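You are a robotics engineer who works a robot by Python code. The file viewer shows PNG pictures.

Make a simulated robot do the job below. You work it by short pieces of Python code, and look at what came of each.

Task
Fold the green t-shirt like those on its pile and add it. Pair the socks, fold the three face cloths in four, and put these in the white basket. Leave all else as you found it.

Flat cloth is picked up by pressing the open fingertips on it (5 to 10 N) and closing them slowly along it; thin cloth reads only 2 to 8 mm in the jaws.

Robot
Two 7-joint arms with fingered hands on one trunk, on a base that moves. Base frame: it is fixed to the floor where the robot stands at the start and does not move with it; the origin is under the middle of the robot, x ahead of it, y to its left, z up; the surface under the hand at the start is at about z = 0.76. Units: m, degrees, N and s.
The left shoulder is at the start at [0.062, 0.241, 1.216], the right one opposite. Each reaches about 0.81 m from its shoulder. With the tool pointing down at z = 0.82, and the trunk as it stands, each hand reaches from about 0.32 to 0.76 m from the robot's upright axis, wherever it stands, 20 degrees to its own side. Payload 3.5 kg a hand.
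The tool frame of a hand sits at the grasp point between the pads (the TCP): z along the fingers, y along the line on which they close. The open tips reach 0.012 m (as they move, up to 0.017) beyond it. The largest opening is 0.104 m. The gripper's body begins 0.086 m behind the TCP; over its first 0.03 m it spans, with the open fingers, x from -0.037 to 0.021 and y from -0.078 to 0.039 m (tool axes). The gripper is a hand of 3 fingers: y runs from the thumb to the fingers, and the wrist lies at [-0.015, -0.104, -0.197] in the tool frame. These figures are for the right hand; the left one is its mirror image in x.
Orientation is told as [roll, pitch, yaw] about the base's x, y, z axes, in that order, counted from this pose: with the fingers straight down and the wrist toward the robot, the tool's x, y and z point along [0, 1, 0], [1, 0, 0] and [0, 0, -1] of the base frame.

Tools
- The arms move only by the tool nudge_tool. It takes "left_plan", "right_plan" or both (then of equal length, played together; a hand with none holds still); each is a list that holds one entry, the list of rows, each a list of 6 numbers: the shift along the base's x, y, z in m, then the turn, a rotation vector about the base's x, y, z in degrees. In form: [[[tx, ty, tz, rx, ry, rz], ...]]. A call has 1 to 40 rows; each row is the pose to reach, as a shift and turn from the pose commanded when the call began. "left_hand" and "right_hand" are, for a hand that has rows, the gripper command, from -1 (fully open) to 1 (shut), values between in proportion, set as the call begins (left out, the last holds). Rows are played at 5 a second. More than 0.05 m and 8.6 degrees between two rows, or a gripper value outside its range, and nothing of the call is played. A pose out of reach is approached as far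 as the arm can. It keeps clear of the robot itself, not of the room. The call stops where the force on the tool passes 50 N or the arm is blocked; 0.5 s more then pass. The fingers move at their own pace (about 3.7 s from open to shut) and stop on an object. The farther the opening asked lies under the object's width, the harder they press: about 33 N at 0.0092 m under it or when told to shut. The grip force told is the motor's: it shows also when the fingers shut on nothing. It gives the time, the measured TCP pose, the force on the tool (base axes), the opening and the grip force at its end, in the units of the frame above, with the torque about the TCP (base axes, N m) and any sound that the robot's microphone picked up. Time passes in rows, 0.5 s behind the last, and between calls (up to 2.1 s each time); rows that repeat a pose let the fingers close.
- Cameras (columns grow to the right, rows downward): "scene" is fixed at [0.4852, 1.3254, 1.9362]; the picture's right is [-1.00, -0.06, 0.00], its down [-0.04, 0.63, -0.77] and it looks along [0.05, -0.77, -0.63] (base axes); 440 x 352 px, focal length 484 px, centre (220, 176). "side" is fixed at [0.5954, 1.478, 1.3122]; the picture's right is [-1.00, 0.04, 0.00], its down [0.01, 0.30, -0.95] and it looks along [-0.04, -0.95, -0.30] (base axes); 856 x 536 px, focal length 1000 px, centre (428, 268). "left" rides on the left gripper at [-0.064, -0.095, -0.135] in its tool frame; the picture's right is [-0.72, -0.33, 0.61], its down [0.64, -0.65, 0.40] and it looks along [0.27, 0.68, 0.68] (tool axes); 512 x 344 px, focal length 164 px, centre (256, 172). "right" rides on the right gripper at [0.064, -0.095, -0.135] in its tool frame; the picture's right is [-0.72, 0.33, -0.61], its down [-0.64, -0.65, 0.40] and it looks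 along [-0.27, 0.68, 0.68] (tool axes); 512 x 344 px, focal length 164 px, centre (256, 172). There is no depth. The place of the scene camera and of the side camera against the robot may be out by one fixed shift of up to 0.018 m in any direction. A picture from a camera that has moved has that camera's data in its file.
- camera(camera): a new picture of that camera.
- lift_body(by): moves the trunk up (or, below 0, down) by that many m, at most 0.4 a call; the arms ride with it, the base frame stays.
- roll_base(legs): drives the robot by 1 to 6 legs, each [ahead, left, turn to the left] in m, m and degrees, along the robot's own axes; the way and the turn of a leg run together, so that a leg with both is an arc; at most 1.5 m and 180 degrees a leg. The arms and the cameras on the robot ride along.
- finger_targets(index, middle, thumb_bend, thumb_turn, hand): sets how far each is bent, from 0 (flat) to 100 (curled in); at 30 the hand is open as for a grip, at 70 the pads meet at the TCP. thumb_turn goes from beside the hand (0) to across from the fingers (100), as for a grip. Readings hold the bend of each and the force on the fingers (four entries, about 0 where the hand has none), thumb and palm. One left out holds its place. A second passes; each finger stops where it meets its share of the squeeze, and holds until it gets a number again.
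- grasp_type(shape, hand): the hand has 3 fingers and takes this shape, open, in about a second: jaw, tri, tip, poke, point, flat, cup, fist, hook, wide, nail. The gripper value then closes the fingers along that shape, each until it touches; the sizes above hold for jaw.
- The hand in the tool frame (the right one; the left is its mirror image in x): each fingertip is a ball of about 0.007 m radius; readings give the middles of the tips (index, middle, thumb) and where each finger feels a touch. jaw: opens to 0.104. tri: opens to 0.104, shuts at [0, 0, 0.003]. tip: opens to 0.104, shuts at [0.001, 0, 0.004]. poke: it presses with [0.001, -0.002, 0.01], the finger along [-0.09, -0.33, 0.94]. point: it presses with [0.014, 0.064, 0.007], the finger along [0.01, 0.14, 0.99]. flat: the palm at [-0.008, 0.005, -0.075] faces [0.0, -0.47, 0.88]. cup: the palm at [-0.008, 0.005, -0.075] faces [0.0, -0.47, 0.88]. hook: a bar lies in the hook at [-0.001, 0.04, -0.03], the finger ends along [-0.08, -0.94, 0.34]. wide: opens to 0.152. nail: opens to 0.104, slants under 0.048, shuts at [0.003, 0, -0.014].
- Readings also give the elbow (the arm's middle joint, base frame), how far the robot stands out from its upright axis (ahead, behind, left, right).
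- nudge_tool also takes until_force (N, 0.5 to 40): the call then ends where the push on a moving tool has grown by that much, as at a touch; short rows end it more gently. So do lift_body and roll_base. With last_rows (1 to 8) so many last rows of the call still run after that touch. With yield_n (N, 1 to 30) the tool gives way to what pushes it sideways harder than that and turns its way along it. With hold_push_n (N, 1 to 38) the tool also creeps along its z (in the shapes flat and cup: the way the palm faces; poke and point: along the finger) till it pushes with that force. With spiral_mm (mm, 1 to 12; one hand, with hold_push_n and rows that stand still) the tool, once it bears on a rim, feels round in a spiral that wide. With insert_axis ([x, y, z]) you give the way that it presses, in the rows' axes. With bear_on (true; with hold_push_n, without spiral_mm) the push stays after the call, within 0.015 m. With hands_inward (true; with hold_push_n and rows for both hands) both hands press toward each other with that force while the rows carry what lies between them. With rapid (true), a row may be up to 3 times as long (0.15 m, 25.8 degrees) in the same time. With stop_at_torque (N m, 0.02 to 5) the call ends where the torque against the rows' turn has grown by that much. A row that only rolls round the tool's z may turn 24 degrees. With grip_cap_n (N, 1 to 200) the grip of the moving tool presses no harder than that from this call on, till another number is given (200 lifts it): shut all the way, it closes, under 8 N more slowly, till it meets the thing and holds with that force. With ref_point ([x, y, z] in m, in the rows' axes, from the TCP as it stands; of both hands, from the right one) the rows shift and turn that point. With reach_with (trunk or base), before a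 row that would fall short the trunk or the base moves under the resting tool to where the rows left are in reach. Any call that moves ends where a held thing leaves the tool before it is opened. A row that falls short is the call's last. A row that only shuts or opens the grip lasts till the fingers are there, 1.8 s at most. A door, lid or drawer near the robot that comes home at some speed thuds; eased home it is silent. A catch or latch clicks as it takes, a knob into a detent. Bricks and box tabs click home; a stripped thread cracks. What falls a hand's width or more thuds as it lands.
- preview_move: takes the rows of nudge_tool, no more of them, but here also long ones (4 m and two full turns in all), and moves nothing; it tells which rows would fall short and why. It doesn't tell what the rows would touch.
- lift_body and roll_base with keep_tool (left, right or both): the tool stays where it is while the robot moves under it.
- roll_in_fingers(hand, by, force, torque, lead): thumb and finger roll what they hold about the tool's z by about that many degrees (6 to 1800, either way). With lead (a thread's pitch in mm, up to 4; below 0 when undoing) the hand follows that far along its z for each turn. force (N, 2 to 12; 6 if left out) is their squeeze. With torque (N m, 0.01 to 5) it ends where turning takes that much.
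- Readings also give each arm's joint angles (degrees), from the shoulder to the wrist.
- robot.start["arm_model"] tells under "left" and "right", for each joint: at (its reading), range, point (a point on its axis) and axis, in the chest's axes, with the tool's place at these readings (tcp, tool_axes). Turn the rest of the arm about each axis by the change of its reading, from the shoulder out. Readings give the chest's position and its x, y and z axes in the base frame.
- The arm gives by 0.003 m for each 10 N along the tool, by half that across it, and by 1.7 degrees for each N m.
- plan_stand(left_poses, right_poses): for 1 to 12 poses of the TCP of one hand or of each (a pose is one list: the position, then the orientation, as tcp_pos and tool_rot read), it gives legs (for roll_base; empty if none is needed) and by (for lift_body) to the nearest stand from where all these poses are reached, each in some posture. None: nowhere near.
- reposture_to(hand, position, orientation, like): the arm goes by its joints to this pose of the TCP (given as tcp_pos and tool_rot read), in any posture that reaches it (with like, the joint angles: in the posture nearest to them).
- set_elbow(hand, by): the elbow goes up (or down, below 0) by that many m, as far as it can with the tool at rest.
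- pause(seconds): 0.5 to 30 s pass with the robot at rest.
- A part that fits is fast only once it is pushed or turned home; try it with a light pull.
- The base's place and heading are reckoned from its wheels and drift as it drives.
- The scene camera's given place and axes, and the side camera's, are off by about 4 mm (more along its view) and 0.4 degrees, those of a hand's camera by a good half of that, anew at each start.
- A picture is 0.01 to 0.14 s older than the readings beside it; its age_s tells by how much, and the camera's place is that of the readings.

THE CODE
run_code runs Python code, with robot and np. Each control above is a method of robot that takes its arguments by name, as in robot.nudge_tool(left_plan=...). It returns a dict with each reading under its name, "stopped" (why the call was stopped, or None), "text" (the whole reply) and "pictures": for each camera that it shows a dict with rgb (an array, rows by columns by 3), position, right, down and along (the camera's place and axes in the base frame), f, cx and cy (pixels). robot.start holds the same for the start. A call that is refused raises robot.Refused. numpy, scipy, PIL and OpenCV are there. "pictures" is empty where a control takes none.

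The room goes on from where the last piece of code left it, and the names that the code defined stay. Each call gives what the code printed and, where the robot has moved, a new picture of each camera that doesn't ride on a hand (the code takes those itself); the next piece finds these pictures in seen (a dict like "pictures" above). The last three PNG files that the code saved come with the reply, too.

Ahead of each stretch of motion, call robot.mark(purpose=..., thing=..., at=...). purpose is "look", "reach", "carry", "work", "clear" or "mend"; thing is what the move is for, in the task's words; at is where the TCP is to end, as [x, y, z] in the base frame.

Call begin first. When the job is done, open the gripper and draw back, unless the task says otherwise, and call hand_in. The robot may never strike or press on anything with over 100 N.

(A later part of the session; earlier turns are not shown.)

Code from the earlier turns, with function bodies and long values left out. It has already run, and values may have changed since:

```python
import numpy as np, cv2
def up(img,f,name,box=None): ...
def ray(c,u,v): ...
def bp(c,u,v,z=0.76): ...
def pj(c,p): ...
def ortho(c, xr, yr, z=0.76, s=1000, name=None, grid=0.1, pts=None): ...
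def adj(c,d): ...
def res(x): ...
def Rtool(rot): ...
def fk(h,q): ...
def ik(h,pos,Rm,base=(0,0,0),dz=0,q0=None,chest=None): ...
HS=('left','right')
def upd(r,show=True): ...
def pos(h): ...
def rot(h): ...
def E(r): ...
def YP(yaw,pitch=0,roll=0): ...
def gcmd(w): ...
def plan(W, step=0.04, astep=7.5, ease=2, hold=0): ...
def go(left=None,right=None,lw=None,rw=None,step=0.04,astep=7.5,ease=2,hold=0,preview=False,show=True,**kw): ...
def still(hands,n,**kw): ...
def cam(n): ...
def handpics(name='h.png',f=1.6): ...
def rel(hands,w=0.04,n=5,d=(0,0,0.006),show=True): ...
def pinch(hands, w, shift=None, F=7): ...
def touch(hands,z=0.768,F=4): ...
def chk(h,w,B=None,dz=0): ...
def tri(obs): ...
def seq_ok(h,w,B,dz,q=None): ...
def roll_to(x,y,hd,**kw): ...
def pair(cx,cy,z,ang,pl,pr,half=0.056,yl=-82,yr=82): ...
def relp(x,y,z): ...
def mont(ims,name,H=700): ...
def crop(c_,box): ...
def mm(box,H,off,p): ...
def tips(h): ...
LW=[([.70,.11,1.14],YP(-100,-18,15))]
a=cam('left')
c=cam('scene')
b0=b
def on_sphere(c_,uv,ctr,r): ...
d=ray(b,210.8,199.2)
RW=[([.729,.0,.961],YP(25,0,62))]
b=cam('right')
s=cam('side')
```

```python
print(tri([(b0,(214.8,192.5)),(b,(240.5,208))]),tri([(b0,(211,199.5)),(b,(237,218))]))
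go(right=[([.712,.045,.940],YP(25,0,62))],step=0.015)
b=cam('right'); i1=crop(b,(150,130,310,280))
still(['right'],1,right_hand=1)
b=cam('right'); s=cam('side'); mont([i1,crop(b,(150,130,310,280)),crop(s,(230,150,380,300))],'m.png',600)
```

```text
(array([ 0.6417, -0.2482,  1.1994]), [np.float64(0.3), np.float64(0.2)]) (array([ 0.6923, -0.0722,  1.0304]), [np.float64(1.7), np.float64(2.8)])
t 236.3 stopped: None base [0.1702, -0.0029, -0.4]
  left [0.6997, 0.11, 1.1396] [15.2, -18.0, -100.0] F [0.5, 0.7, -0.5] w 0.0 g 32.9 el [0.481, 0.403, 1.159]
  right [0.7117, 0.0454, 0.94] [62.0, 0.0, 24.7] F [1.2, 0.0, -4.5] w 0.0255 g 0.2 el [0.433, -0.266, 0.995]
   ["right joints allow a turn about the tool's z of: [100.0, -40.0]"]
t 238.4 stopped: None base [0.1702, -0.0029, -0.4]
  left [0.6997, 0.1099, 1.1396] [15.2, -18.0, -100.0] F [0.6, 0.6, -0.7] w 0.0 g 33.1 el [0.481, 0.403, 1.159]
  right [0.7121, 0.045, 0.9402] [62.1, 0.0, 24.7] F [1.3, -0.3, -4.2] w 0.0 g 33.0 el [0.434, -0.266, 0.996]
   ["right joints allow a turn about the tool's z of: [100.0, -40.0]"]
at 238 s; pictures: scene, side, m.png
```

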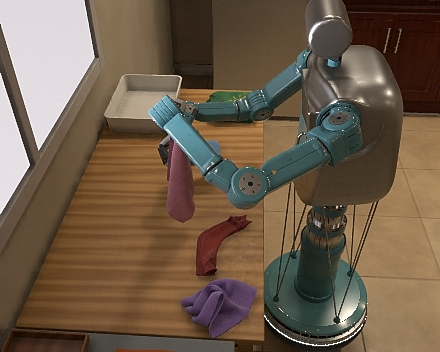

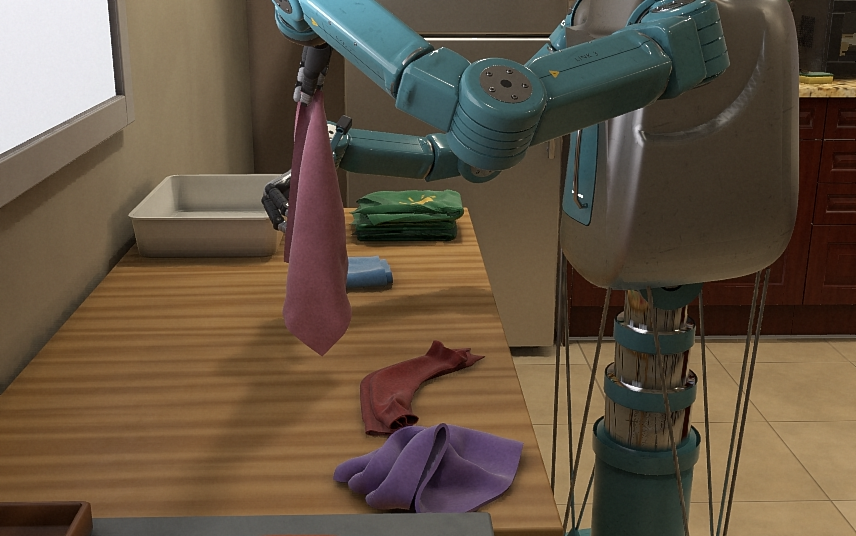

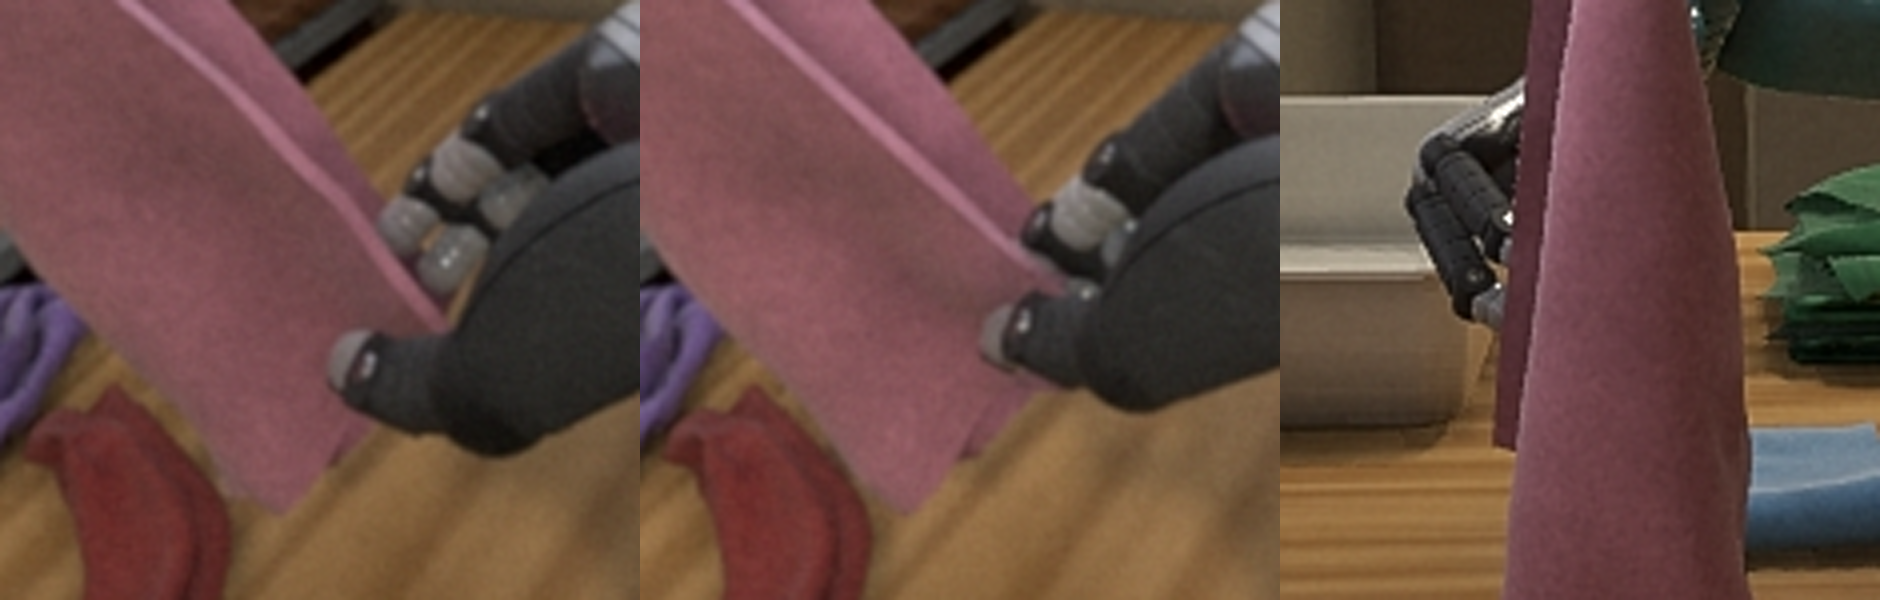

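```python
robot.mark(purpose='work',thing='pink face cloth',at=[0.68,-0.10,1.05])
LW=[];RW=[]
for f,ctr,ph in[(.33,(.70,.055,1.055),48),(.66,(.69,.03,1.06),24),(1,(.675,.005,1.05),0)]:
    d=0.1035*np.array([0,np.cos(np.radians(ph)),np.sin(np.radians(ph))]); ctr=np.array(ctr)
    LW.append((ctr+d,YP(-100+95*f,-18+3*f,15*(1-f)))); RW.append((ctr-d,YP(25-22*f,-15*f,62*(1-f))))
go(left=LW,right=RW,step=0.02,astep=5,preview=True)
go(left=LW,right=RW,step=0.02,astep=5,ease=3)
a,b=handpics(); s=cam('side'); c=cam('scene'); mont([crop(s,(220,110,440,380)),crop(c,(130,110,250,240))],'m.png',700)
```

```text
20 rows every row is in reach
left fingertips at the last pose, as now bent (base frame): [[0.681, 0.101, 1.047], [0.677, 0.12, 1.046], [0.673, 0.109, 1.047]]
right fingertips at the last pose, as now bent (base frame): [[0.678, -0.092, 1.047], [0.676, -0.109, 1.046], [0.665, -0.098, 1.043]]
t 243.2 stopped: None base [0.1702, -0.0029, -0.4]
  left [0.6753, 0.1091, 1.05] [-0.1, -14.8, -5.0] F [0.5, 0.3, 0.3] w 0.0 g 33.0 el [0.474, 0.397, 1.123]
  right [0.6747, -0.0979, 1.0501] [0.2, -14.7, 2.8] F [-1.2, -0.8, 0.4] w 0.0 g 33.0 el [0.468, -0.351, 1.065]
   ["left joints allow a turn about the tool's z of: [240.0, -90.0]", "right joints allow a turn about the tool's z of: [20.0, -240.0]"]
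at 244 s; pictures: scene, side, h.png, m.png
```

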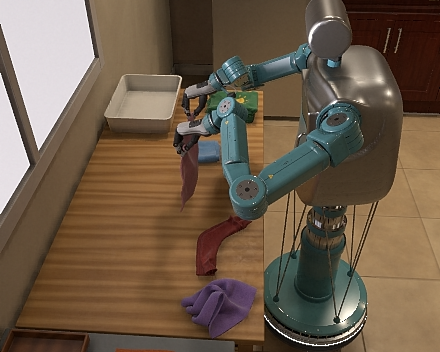

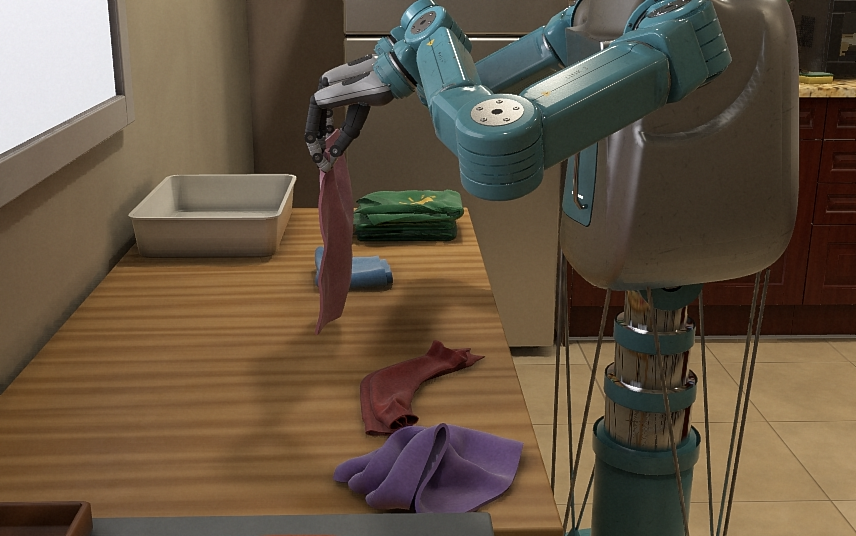

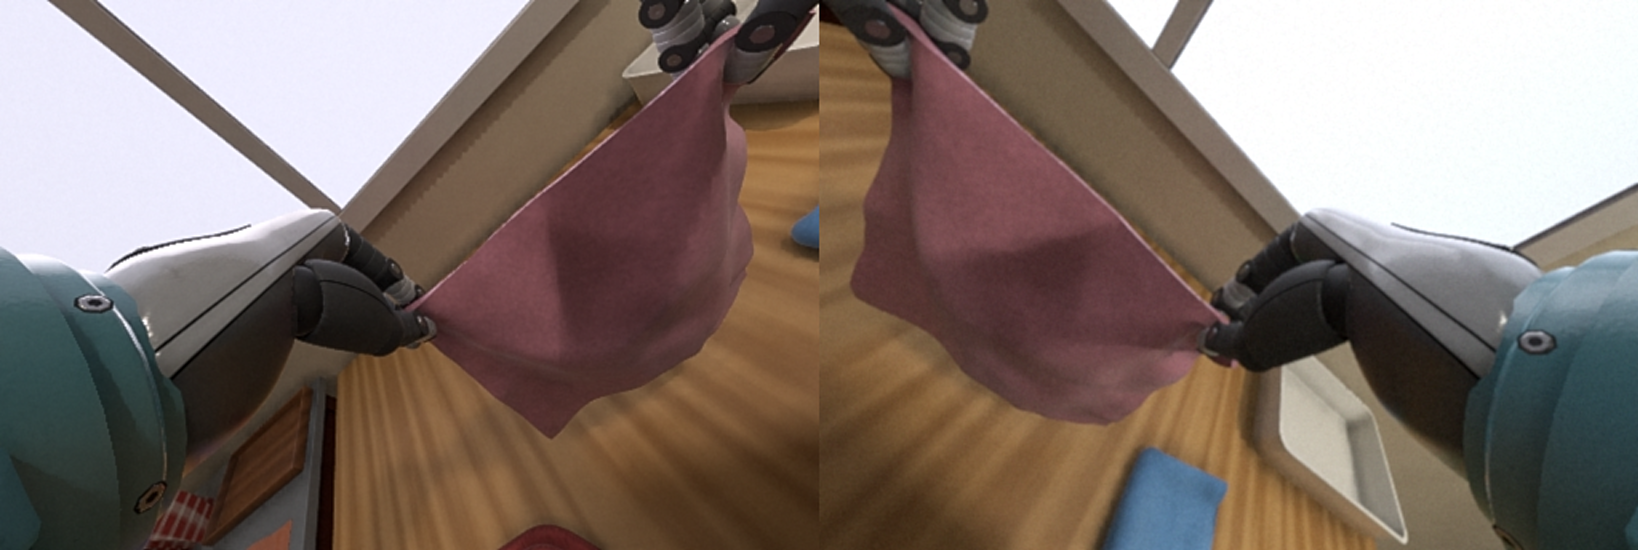

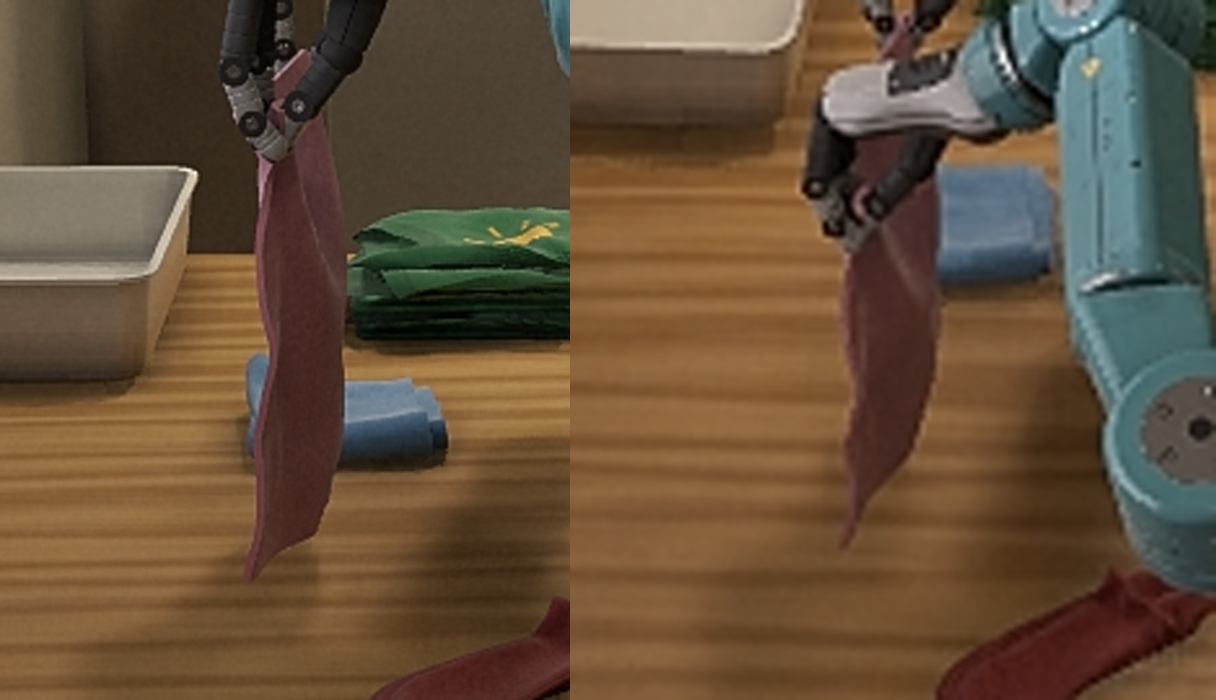

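```python
print(tri([(s,(315.3,333.7)),(c,(180.5,212)),(a,(552/1.6,439/1.6))]))
yl,yr=0.108,-0.102
def both(path,dzr=0,dxr=0,yaws=(-3,3)):
    return [([x,yl,z],YP(yaws[0],p)) for x,z,p in path],[([x+dxr,yr,z+dzr],YP(yaws[1],p)) for x,z,p in path]
LW,RW=both([(.80,1.035,-12)])
go(left=LW,right=RW,step=0.02,ease=3)
a,b=handpics(); s=cam('side'); c=cam('scene'); mont([crop(s,(160,110,380,380)),crop(c,(100,110,220,240))],'m.png',700)
```

```text
(array([0.6913, 0.1282, 0.8024]), [np.float64(5.6), np.float64(2.1), np.float64(10.2)])
t 248.2 stopped: None base [0.1702, -0.0029, -0.4]
  left [0.7999, 0.1078, 1.0355] [0.0, -12.4, -3.1] F [0.5, 0.5, -0.5] w 0.0 g 32.9 el [0.502, 0.352, 1.134]
  right [0.8001, -0.1025, 1.0348] [-0.1, -12.1, 3.0] F [-1.6, -0.8, 0.5] w 0.0 g 32.7 el [0.494, -0.321, 1.092]
   ["left joints allow a turn about the tool's z of: [110.0, -100.0]", "right joints allow a turn about the tool's z of: [100.0, -100.0]"]
at 249 s; pictures: scene, side, h.png, m.png
```

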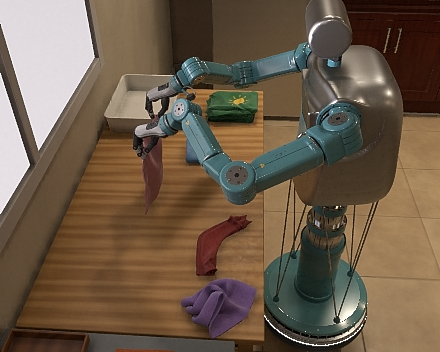

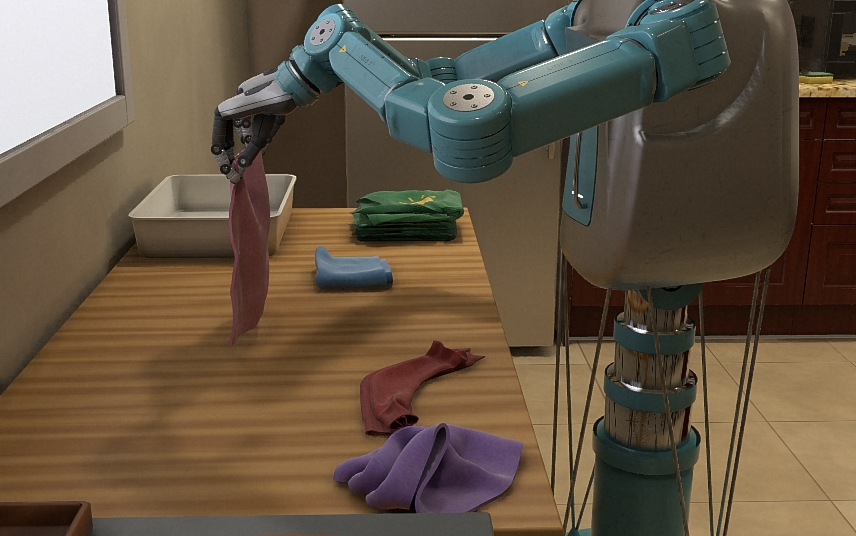

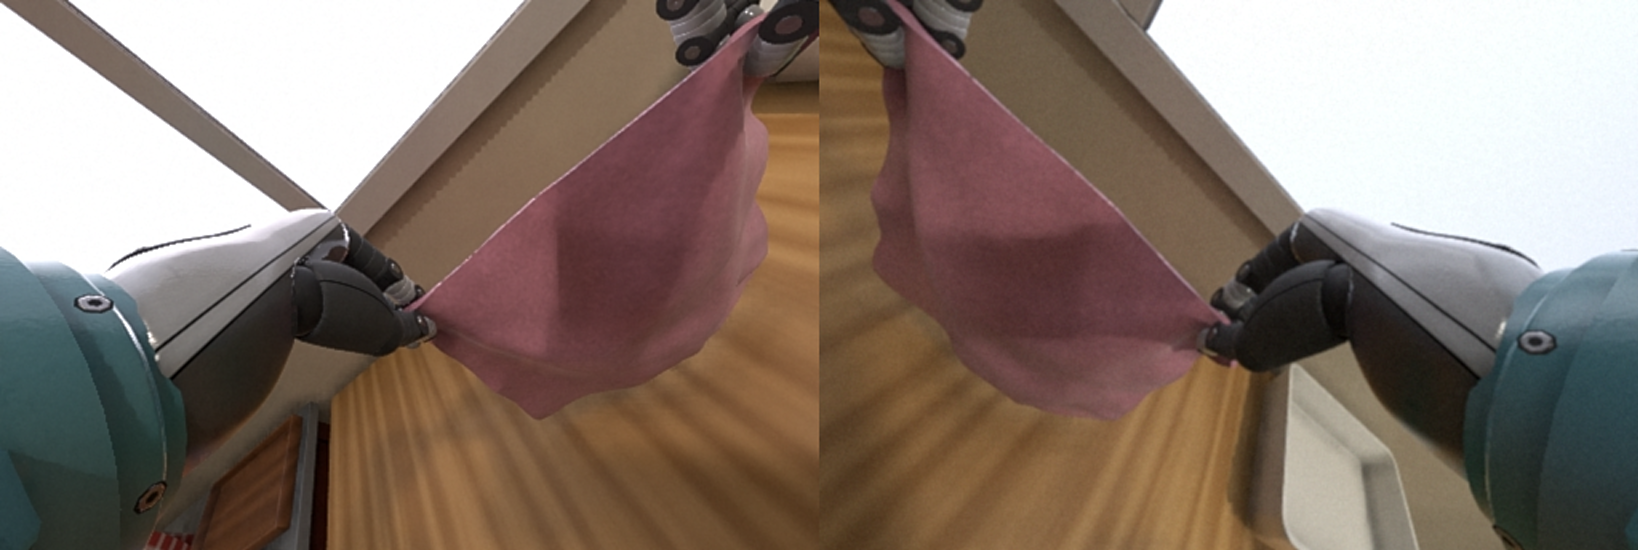

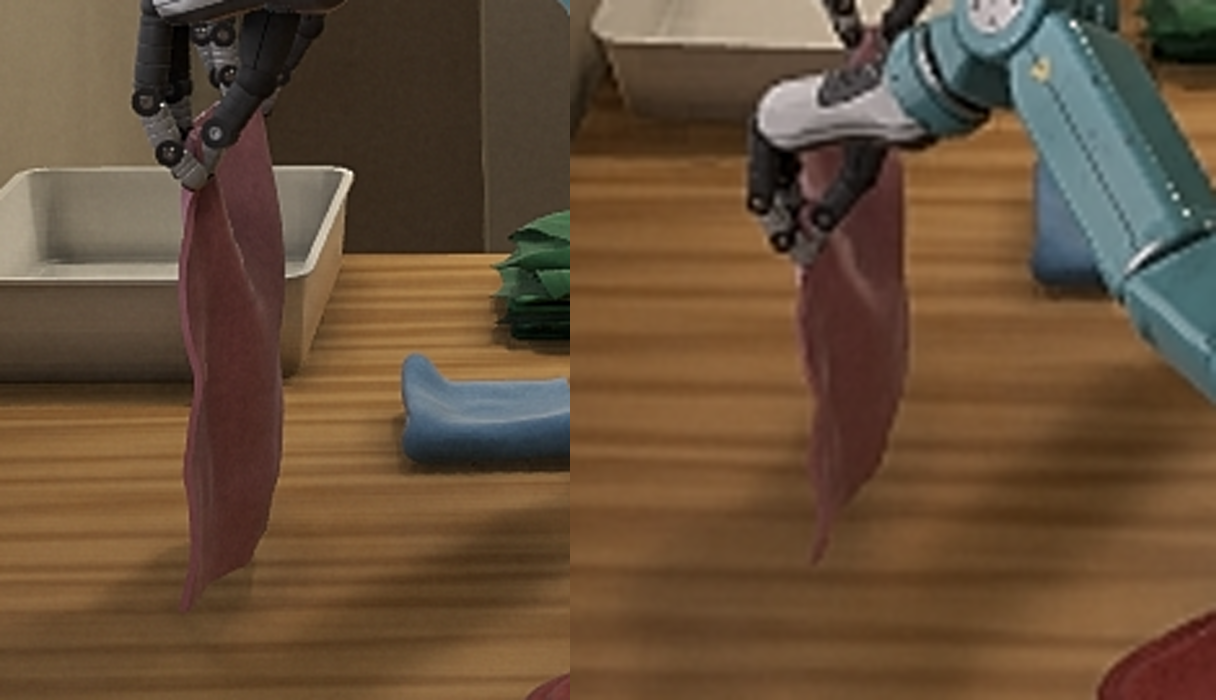

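```python
LW,RW=both([(.785,1.012,-12),(.75,.995,-12),(.715,.972,-13),(.665,.925,-15),(.625,.878,-15)])
go(left=LW,right=RW,step=0.018)
a,b=handpics(); s=cam('side'); c=cam('scene'); up(s['rgb'],4,'s.png',(200,200,430,370))
ortho(c,(0.55,0.90),(-0.20,0.20),z=0.766,s=2000,name='o1.png',grid=0.05)
```

```text
t 254.5 stopped: None base [0.1702, -0.0029, -0.4]
  left [0.6249, 0.1076, 0.8776] [-0.1, -14.5, -2.8] F [0.8, -0.2, -0.2] w 0.0 g 32.7 el [0.413, 0.403, 1.037]
  right [0.6251, -0.1019, 0.8775] [0.0, -14.8, 3.0] F [-1.3, -0.5, 0.9] w 0.0 g 33.0 el [0.374, -0.381, 0.99]
   ["left joints allow a turn about the tool's z of: [80.0, -70.0]", "right joints allow a turn about the tool's z of: [70.0, -270.0]"]
at 255 s; pictures: scene, side, h.png, s.png, o1.png
```

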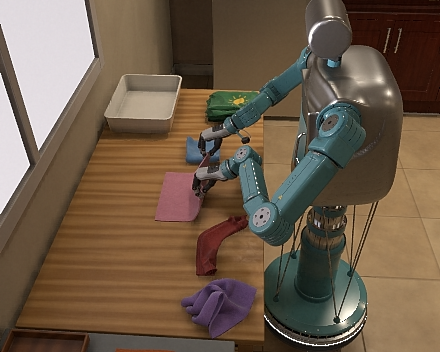

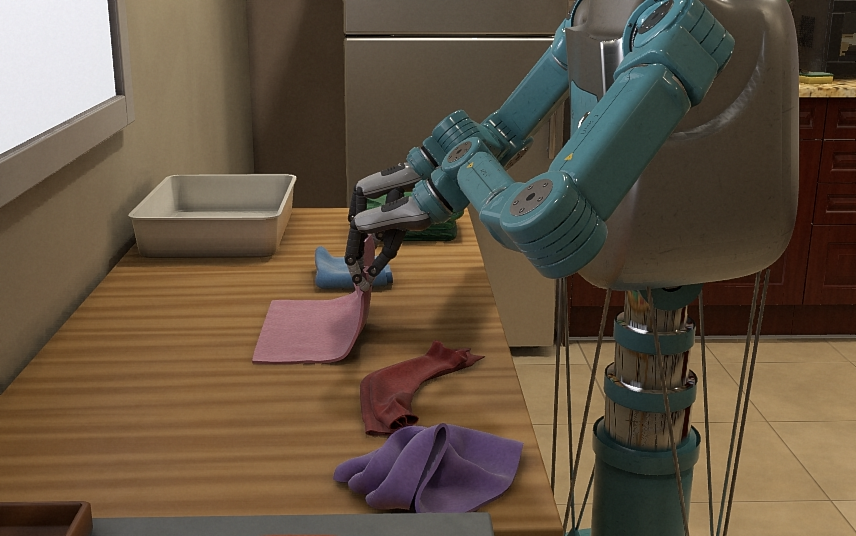

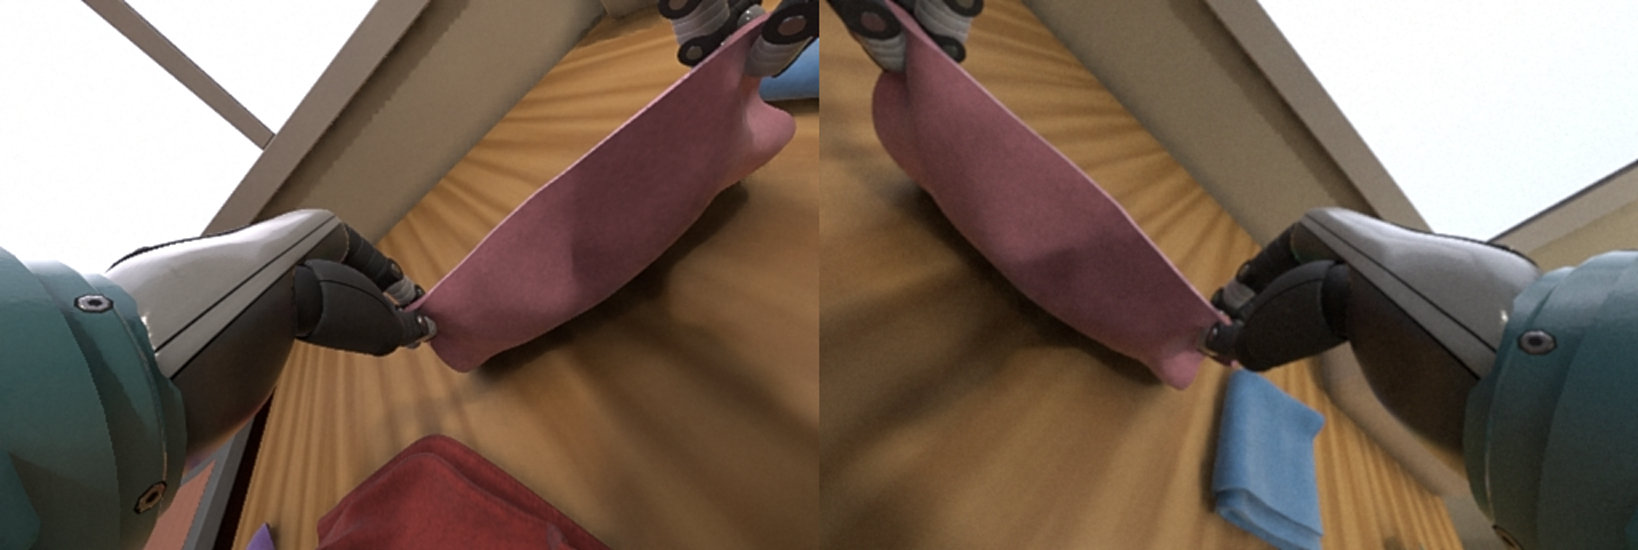

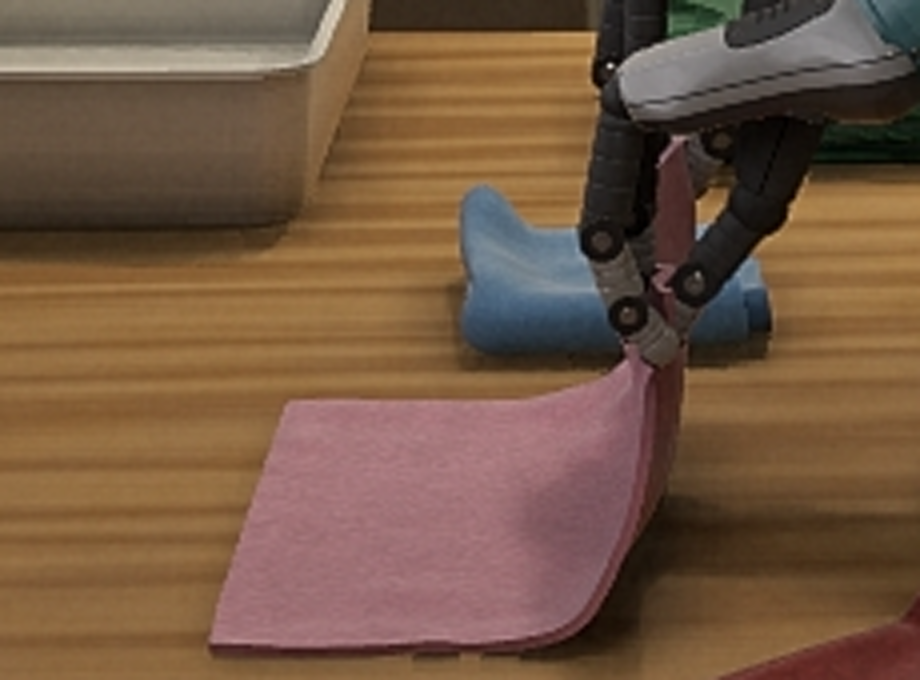

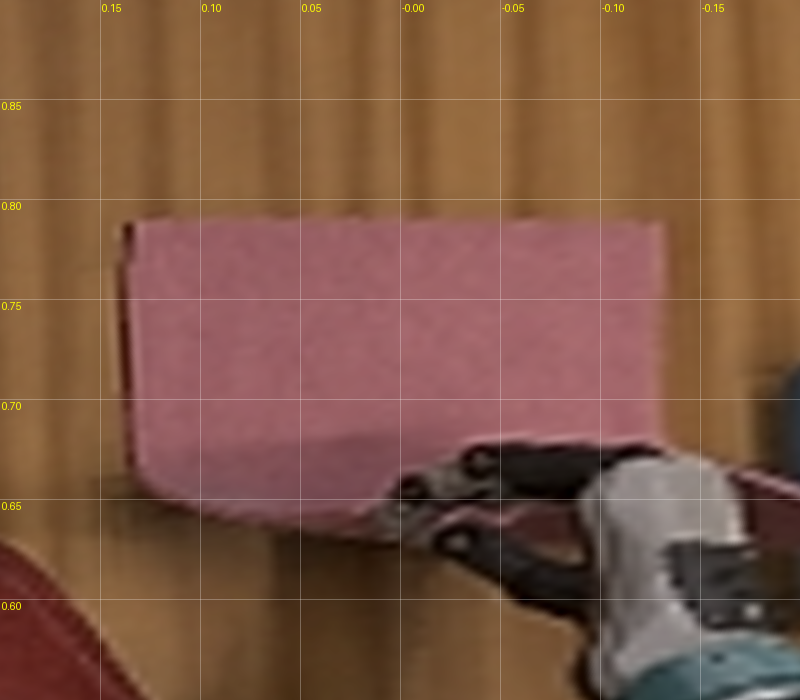

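```python
print(pj(s,tips('left')).round(1), pj(c,tips('left')).round(1))
LW,RW=both([(.665,.878,-8),(.715,.852,0),(.748,.812,8),(.758,.787,12)])
go(left=LW,right=RW,step=0.018,preview=True)
go(left=LW,right=RW,step=0.018)
a,b=handpics(); s=cam('side'); c=cam('scene'); up(s['rgb'],5,'s.png',(200,240,400,380))
```

```text
[[360.8 281.4]
 [366.  286.2]
 [366.5 282.5]] [[199.8 191.4]
 [201.6 195.5]
 [202.1 192.9]]
12 rows every row is in reach
left fingertips at the last pose, as now bent (base frame): [[0.764, 0.101, 0.781], [0.757, 0.12, 0.784], [0.757, 0.108, 0.785]]
right fingertips at the last pose, as now bent (base frame): [[0.76, -0.094, 0.783], [0.758, -0.113, 0.783], [0.746, -0.102, 0.786]]
t 260.2 stopped: None base [0.1702, -0.0029, -0.4]
  left [0.758, 0.1081, 0.7874] [0.0, 11.7, -3.0] F [0.8, -0.9, 0.5] w 0.0 g 32.7 el [0.485, 0.301, 1.06]
  right [0.7581, -0.1022, 0.7873] [0.0, 11.7, 3.0] F [0.5, 0.7, -1.4] w 0.0 g 33.2 el [0.467, -0.278, 1.032]
   ["left joints allow a turn about the tool's z of: [60.0, -50.0]", "right joints allow a turn about the tool's z of: [50.0, -50.0]"]
at 261 s; pictures: scene, side, h.png, s.png
```

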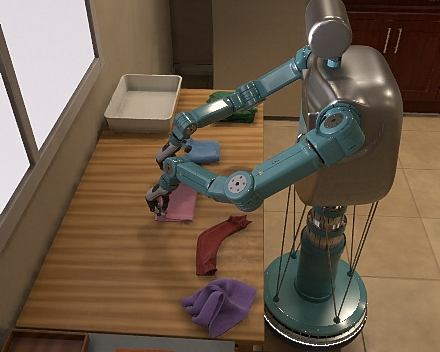

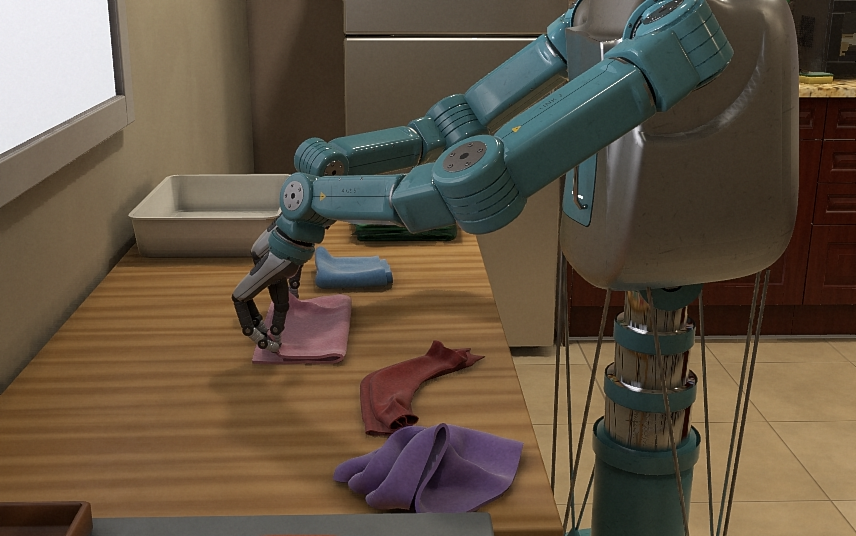

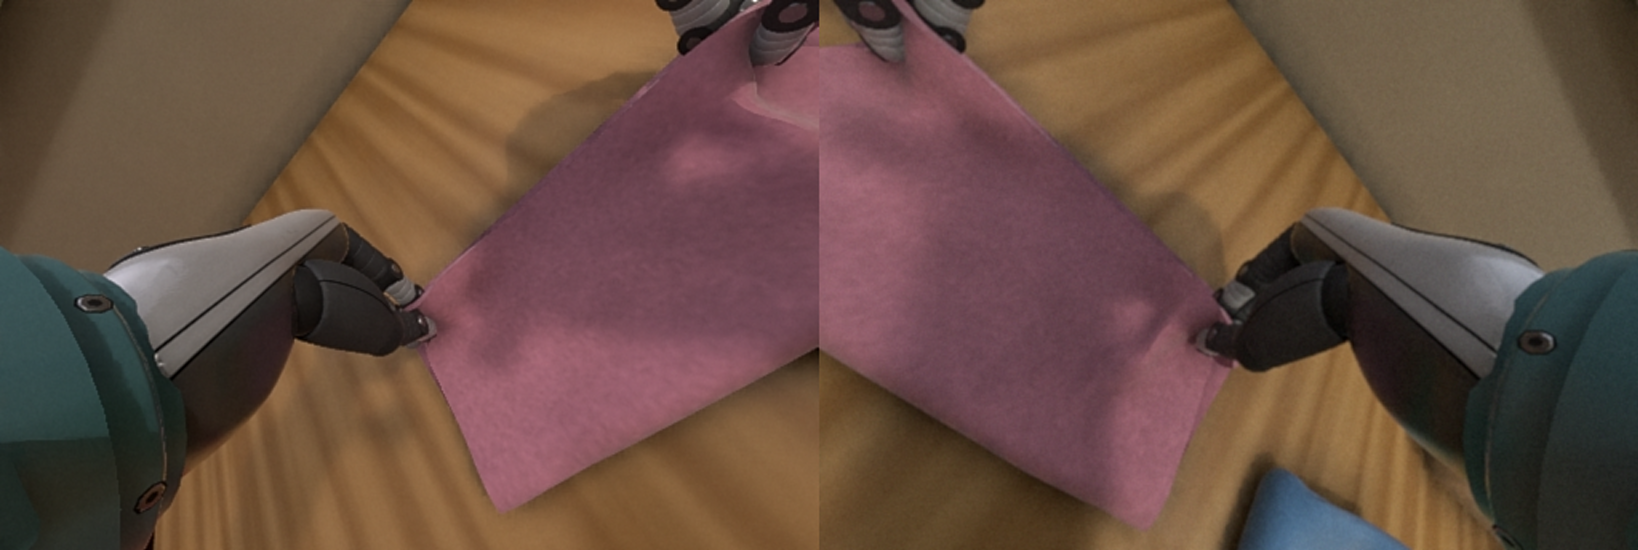

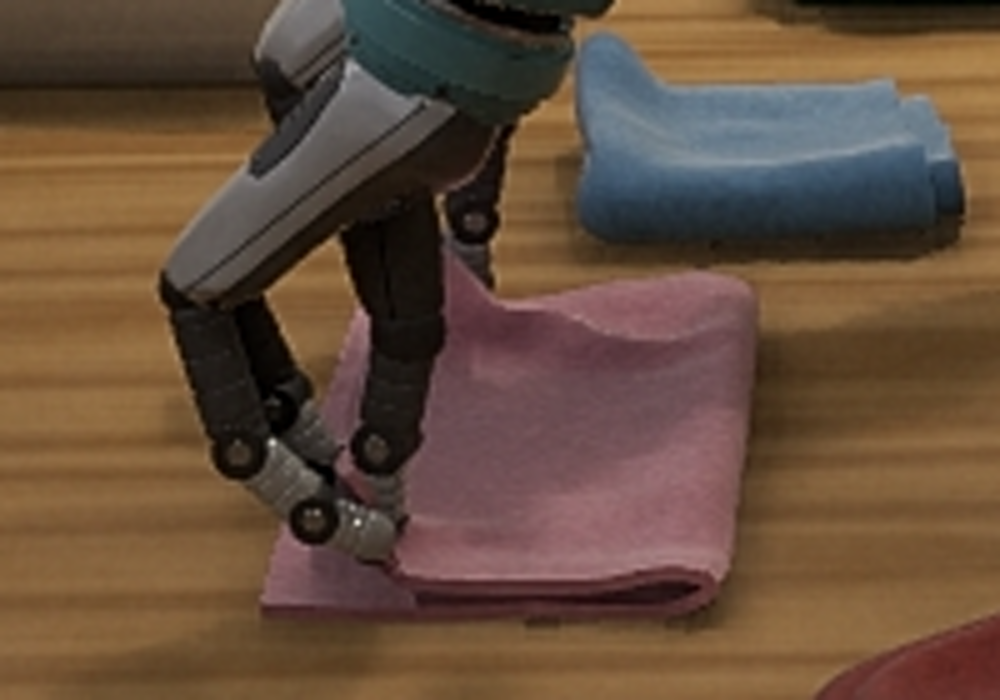

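```python
robot.mark(purpose='clear',thing='pink face cloth',at=[0.785,-0.102,0.82])
rel(HS,0.03,4,d=(0.012,0,0.009))
robot.mark(purpose='reach',thing='pink face cloth',at=[0.725,0.093,0.777])
LW=[([.787,.108,.82],YP(-6,8)),([.76,.105,.855],YP(-45,0)),([.725,.095,.815],YP(-88,0))]
RW=[([.787,-.102,.82],YP(3,8)),([.75,-.16,.88],YP(3,0)),([.66,-.27,.91],YP(3,-5))]
go(left=LW,right=RW,step=0.03,preview=True)
go(left=LW,right=RW,step=0.03,lw=0.035)
a,b=handpics(); s=cam('side'); c=cam('scene')
ortho(a,(0.62,0.85),(-0.18,0.18),z=0.772,s=2500,name='o1.png',grid=0.05,pts=[pos('left')])
ortho(c,(0.62,0.85),(-0.18,0.18),z=0.772,s=2500,name='o2.png',grid=0.05,pts=[pos('left')])
```

```text
t 262.1 stopped: None base [0.1702, -0.0029, -0.4]
  left [0.7703, 0.1083, 0.7962] [-0.1, 11.7, -3.0] F [0.1, -0.6, 0.5] w 0.0311 g 0.1 el [0.491, 0.293, 1.067]
  right [0.7699, -0.1014, 0.7961] [0.0, 11.7, 3.0] F [0.3, 0.7, -2.2] w 0.0315 g 0.1 el [0.474, -0.271, 1.04]
   ["left joints allow a turn about the tool's z of: [50.0, -50.0]", "right joints allow a turn about the tool's z of: [50.0, -50.0]"]
14 rows every row is in reach
left fingertips at the last pose, as now bent (base frame): [[0.72, 0.073, 0.811], [0.737, 0.073, 0.811], [0.724, 0.119, 0.812]]
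right fingertips at the last pose, as now bent (base frame): [[0.683, -0.263, 0.908], [0.684, -0.28, 0.908], [0.637, -0.271, 0.905]]
t 265.5 stopped: None base [0.1702, -0.0029, -0.4]
  left [0.7246, 0.0953, 0.8151] [-0.1, 0.0, -88.1] F [1.4, -0.4, 0.5] w 0.0339 g 0.1 el [0.489, 0.316, 1.075]
  right [0.6598, -0.2703, 0.9106] [-0.1, -4.7, 2.9] F [-0.4, 0.4, 0.1] w 0.0315 g 0.1 el [0.341, -0.487, 1.078]
   ["left joints allow a turn about the tool's z of: [20.0, -180.0]", "right joints allow a turn about the tool's z of: [60.0, -210.0]"]
at 265 s; pictures: scene, side, h.png, o1.png, o2.png
```

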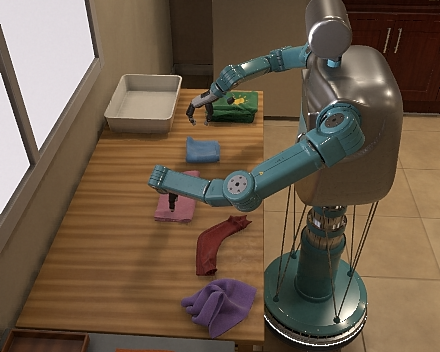

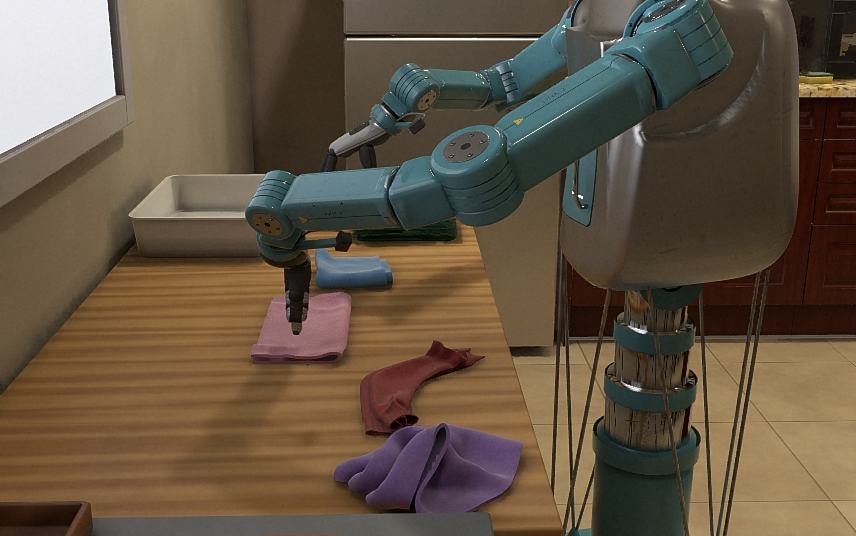

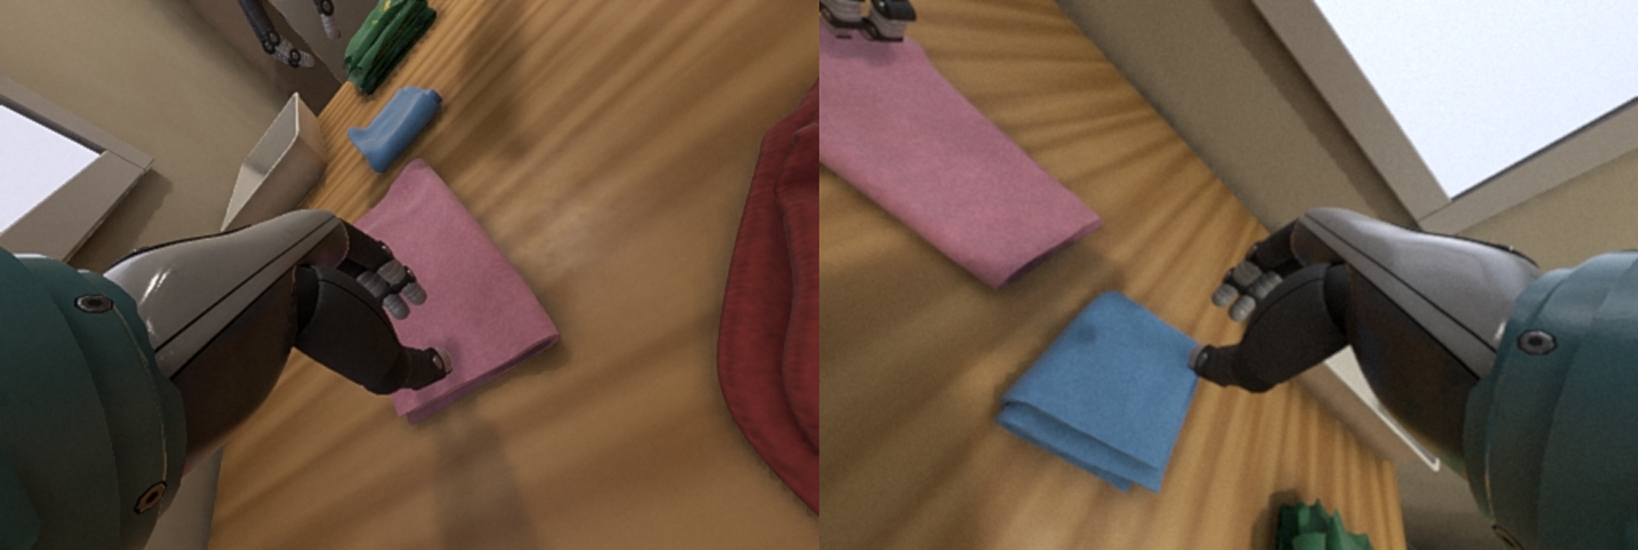

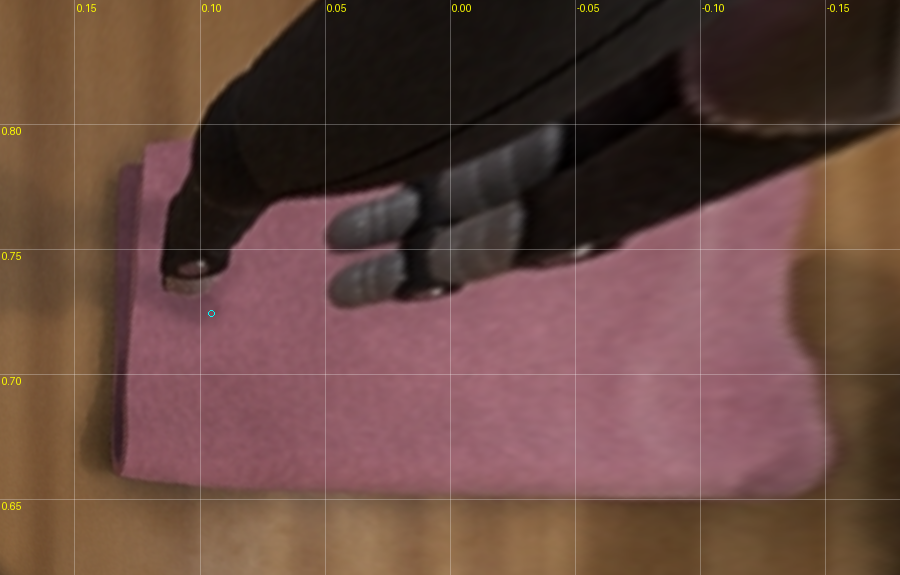

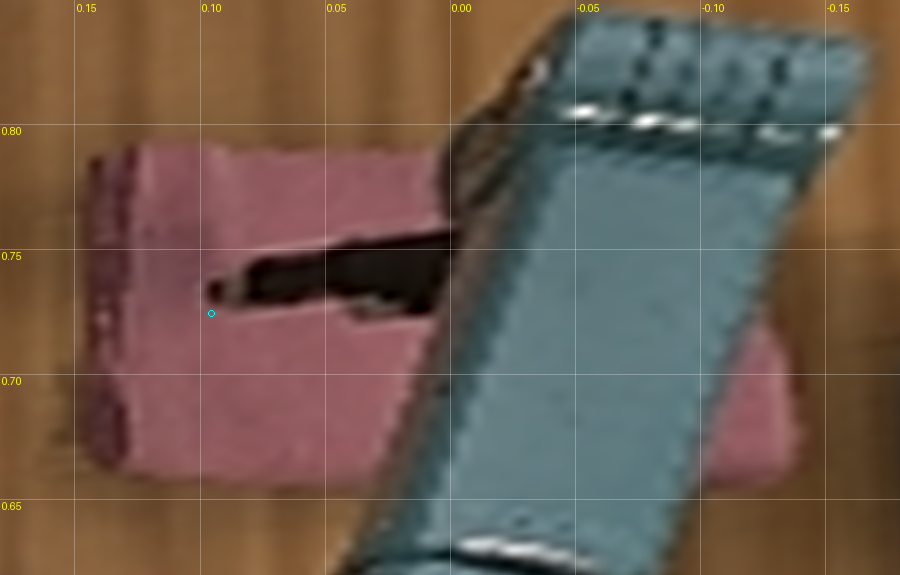

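```python
go(left=[([.727,.087,.79],None),([.727,.087,.768],None)],step=0.007,ease=0,until_force=5,left_hand=gcmd(0.052))
still(['left'],2,hold_push_n=10)
pinch(['left'],0.052,{'left':(0,-0.008,0)},F=10)
robot.mark(purpose='work',thing='pink face cloth',at=[0.727,-0.032,0.80])
go(left=[([.727,.063,.815],YP(-88,0)),([.727,.035,.838],YP(-88,3))],step=0.016)
a=cam('left'); s=cam('side'); b=cam('right'); mont([crop(s,(230,260,380,380)),crop(a,(190,120,400,320))],'m.png',600)
ortho(b,(0.62,0.85),(-0.18,0.18),z=0.772,s=2500,name='o2.png',grid=0.05,pts=[pos('left')])
```

```text
t 268.0 stopped: stopped in row 7 (left hand): the force on the tool changed by as much as was asked; the commanded pose now lies on the row's line, as far along as the tool got base [0.1702, -0.0029, -0.4]
  left [0.7273, 0.0861, 0.7779] [-0.1, 0.0, -88.1] F [0.0, -0.6, 2.5] w 0.0514 g 0.1 el [0.49, 0.283, 1.063]
  right [0.6597, -0.2702, 0.9106] [-0.1, -4.7, 3.0] F [-0.9, -0.1, 0.7] w 0.0315 g 0.2 el [0.341, -0.487, 1.078]
   ["left joints allow a turn about the tool's z of: [10.0, -170.0]", "stopped in row 7 (left hand): the force on the tool changed by as much as was asked; the commanded pose now lies on the row's line, as far along as the tool got"]
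t 268.6 stopped: None base [0.1702, -0.0029, -0.4]
  left [0.7277, 0.0862, 0.7767] [0.0, -0.2, -88.1] F [-0.5, 0.4, 7.6] w 0.0511 g 0.1 el [0.49, 0.282, 1.063]
  right [0.6595, -0.2702, 0.9109] [-0.1, -4.8, 3.0] F [-0.9, -0.3, 0.6] w 0.0315 g 0.0 el [0.341, -0.487, 1.078]
   ["left joints allow a turn about the tool's z of: [10.0, -170.0]"]
t 273.7 stopped: None base [0.1702, -0.0029, -0.4]
  left [0.7283, 0.0798, 0.7759] [0.2, 0.0, -87.9] F [0.2, 2.9, 9.7] w 0.001 g 32.9 el [0.491, 0.277, 1.062]
  right [0.6594, -0.2701, 0.9109] [-0.1, -4.8, 3.0] F [-0.9, 0.1, 0.7] w 0.0315 g 0.0 el [0.341, -0.487, 1.078]
   ["left joints allow a turn about the tool's z of: [10.0, -160.0]"]
t 275.5 stopped: None base [0.1702, -0.0029, -0.4]
  left [0.7258, 0.0333, 0.8341] [-0.1, 3.0, -88.0] F [0.6, 0.3, 0.0] w 0.0007 g 32.6 el [0.503, 0.273, 1.084]
  right [0.66, -0.2703, 0.9106] [-0.1, -4.7, 3.0] F [-0.8, -0.2, 0.2] w 0.0315 g 0.1 el [0.341, -0.487, 1.078]
   ["left joints allow a turn about the tool's z of: [10.0, -160.0]"]
at 276 s; pictures: scene, side, m.png, o2.png
```

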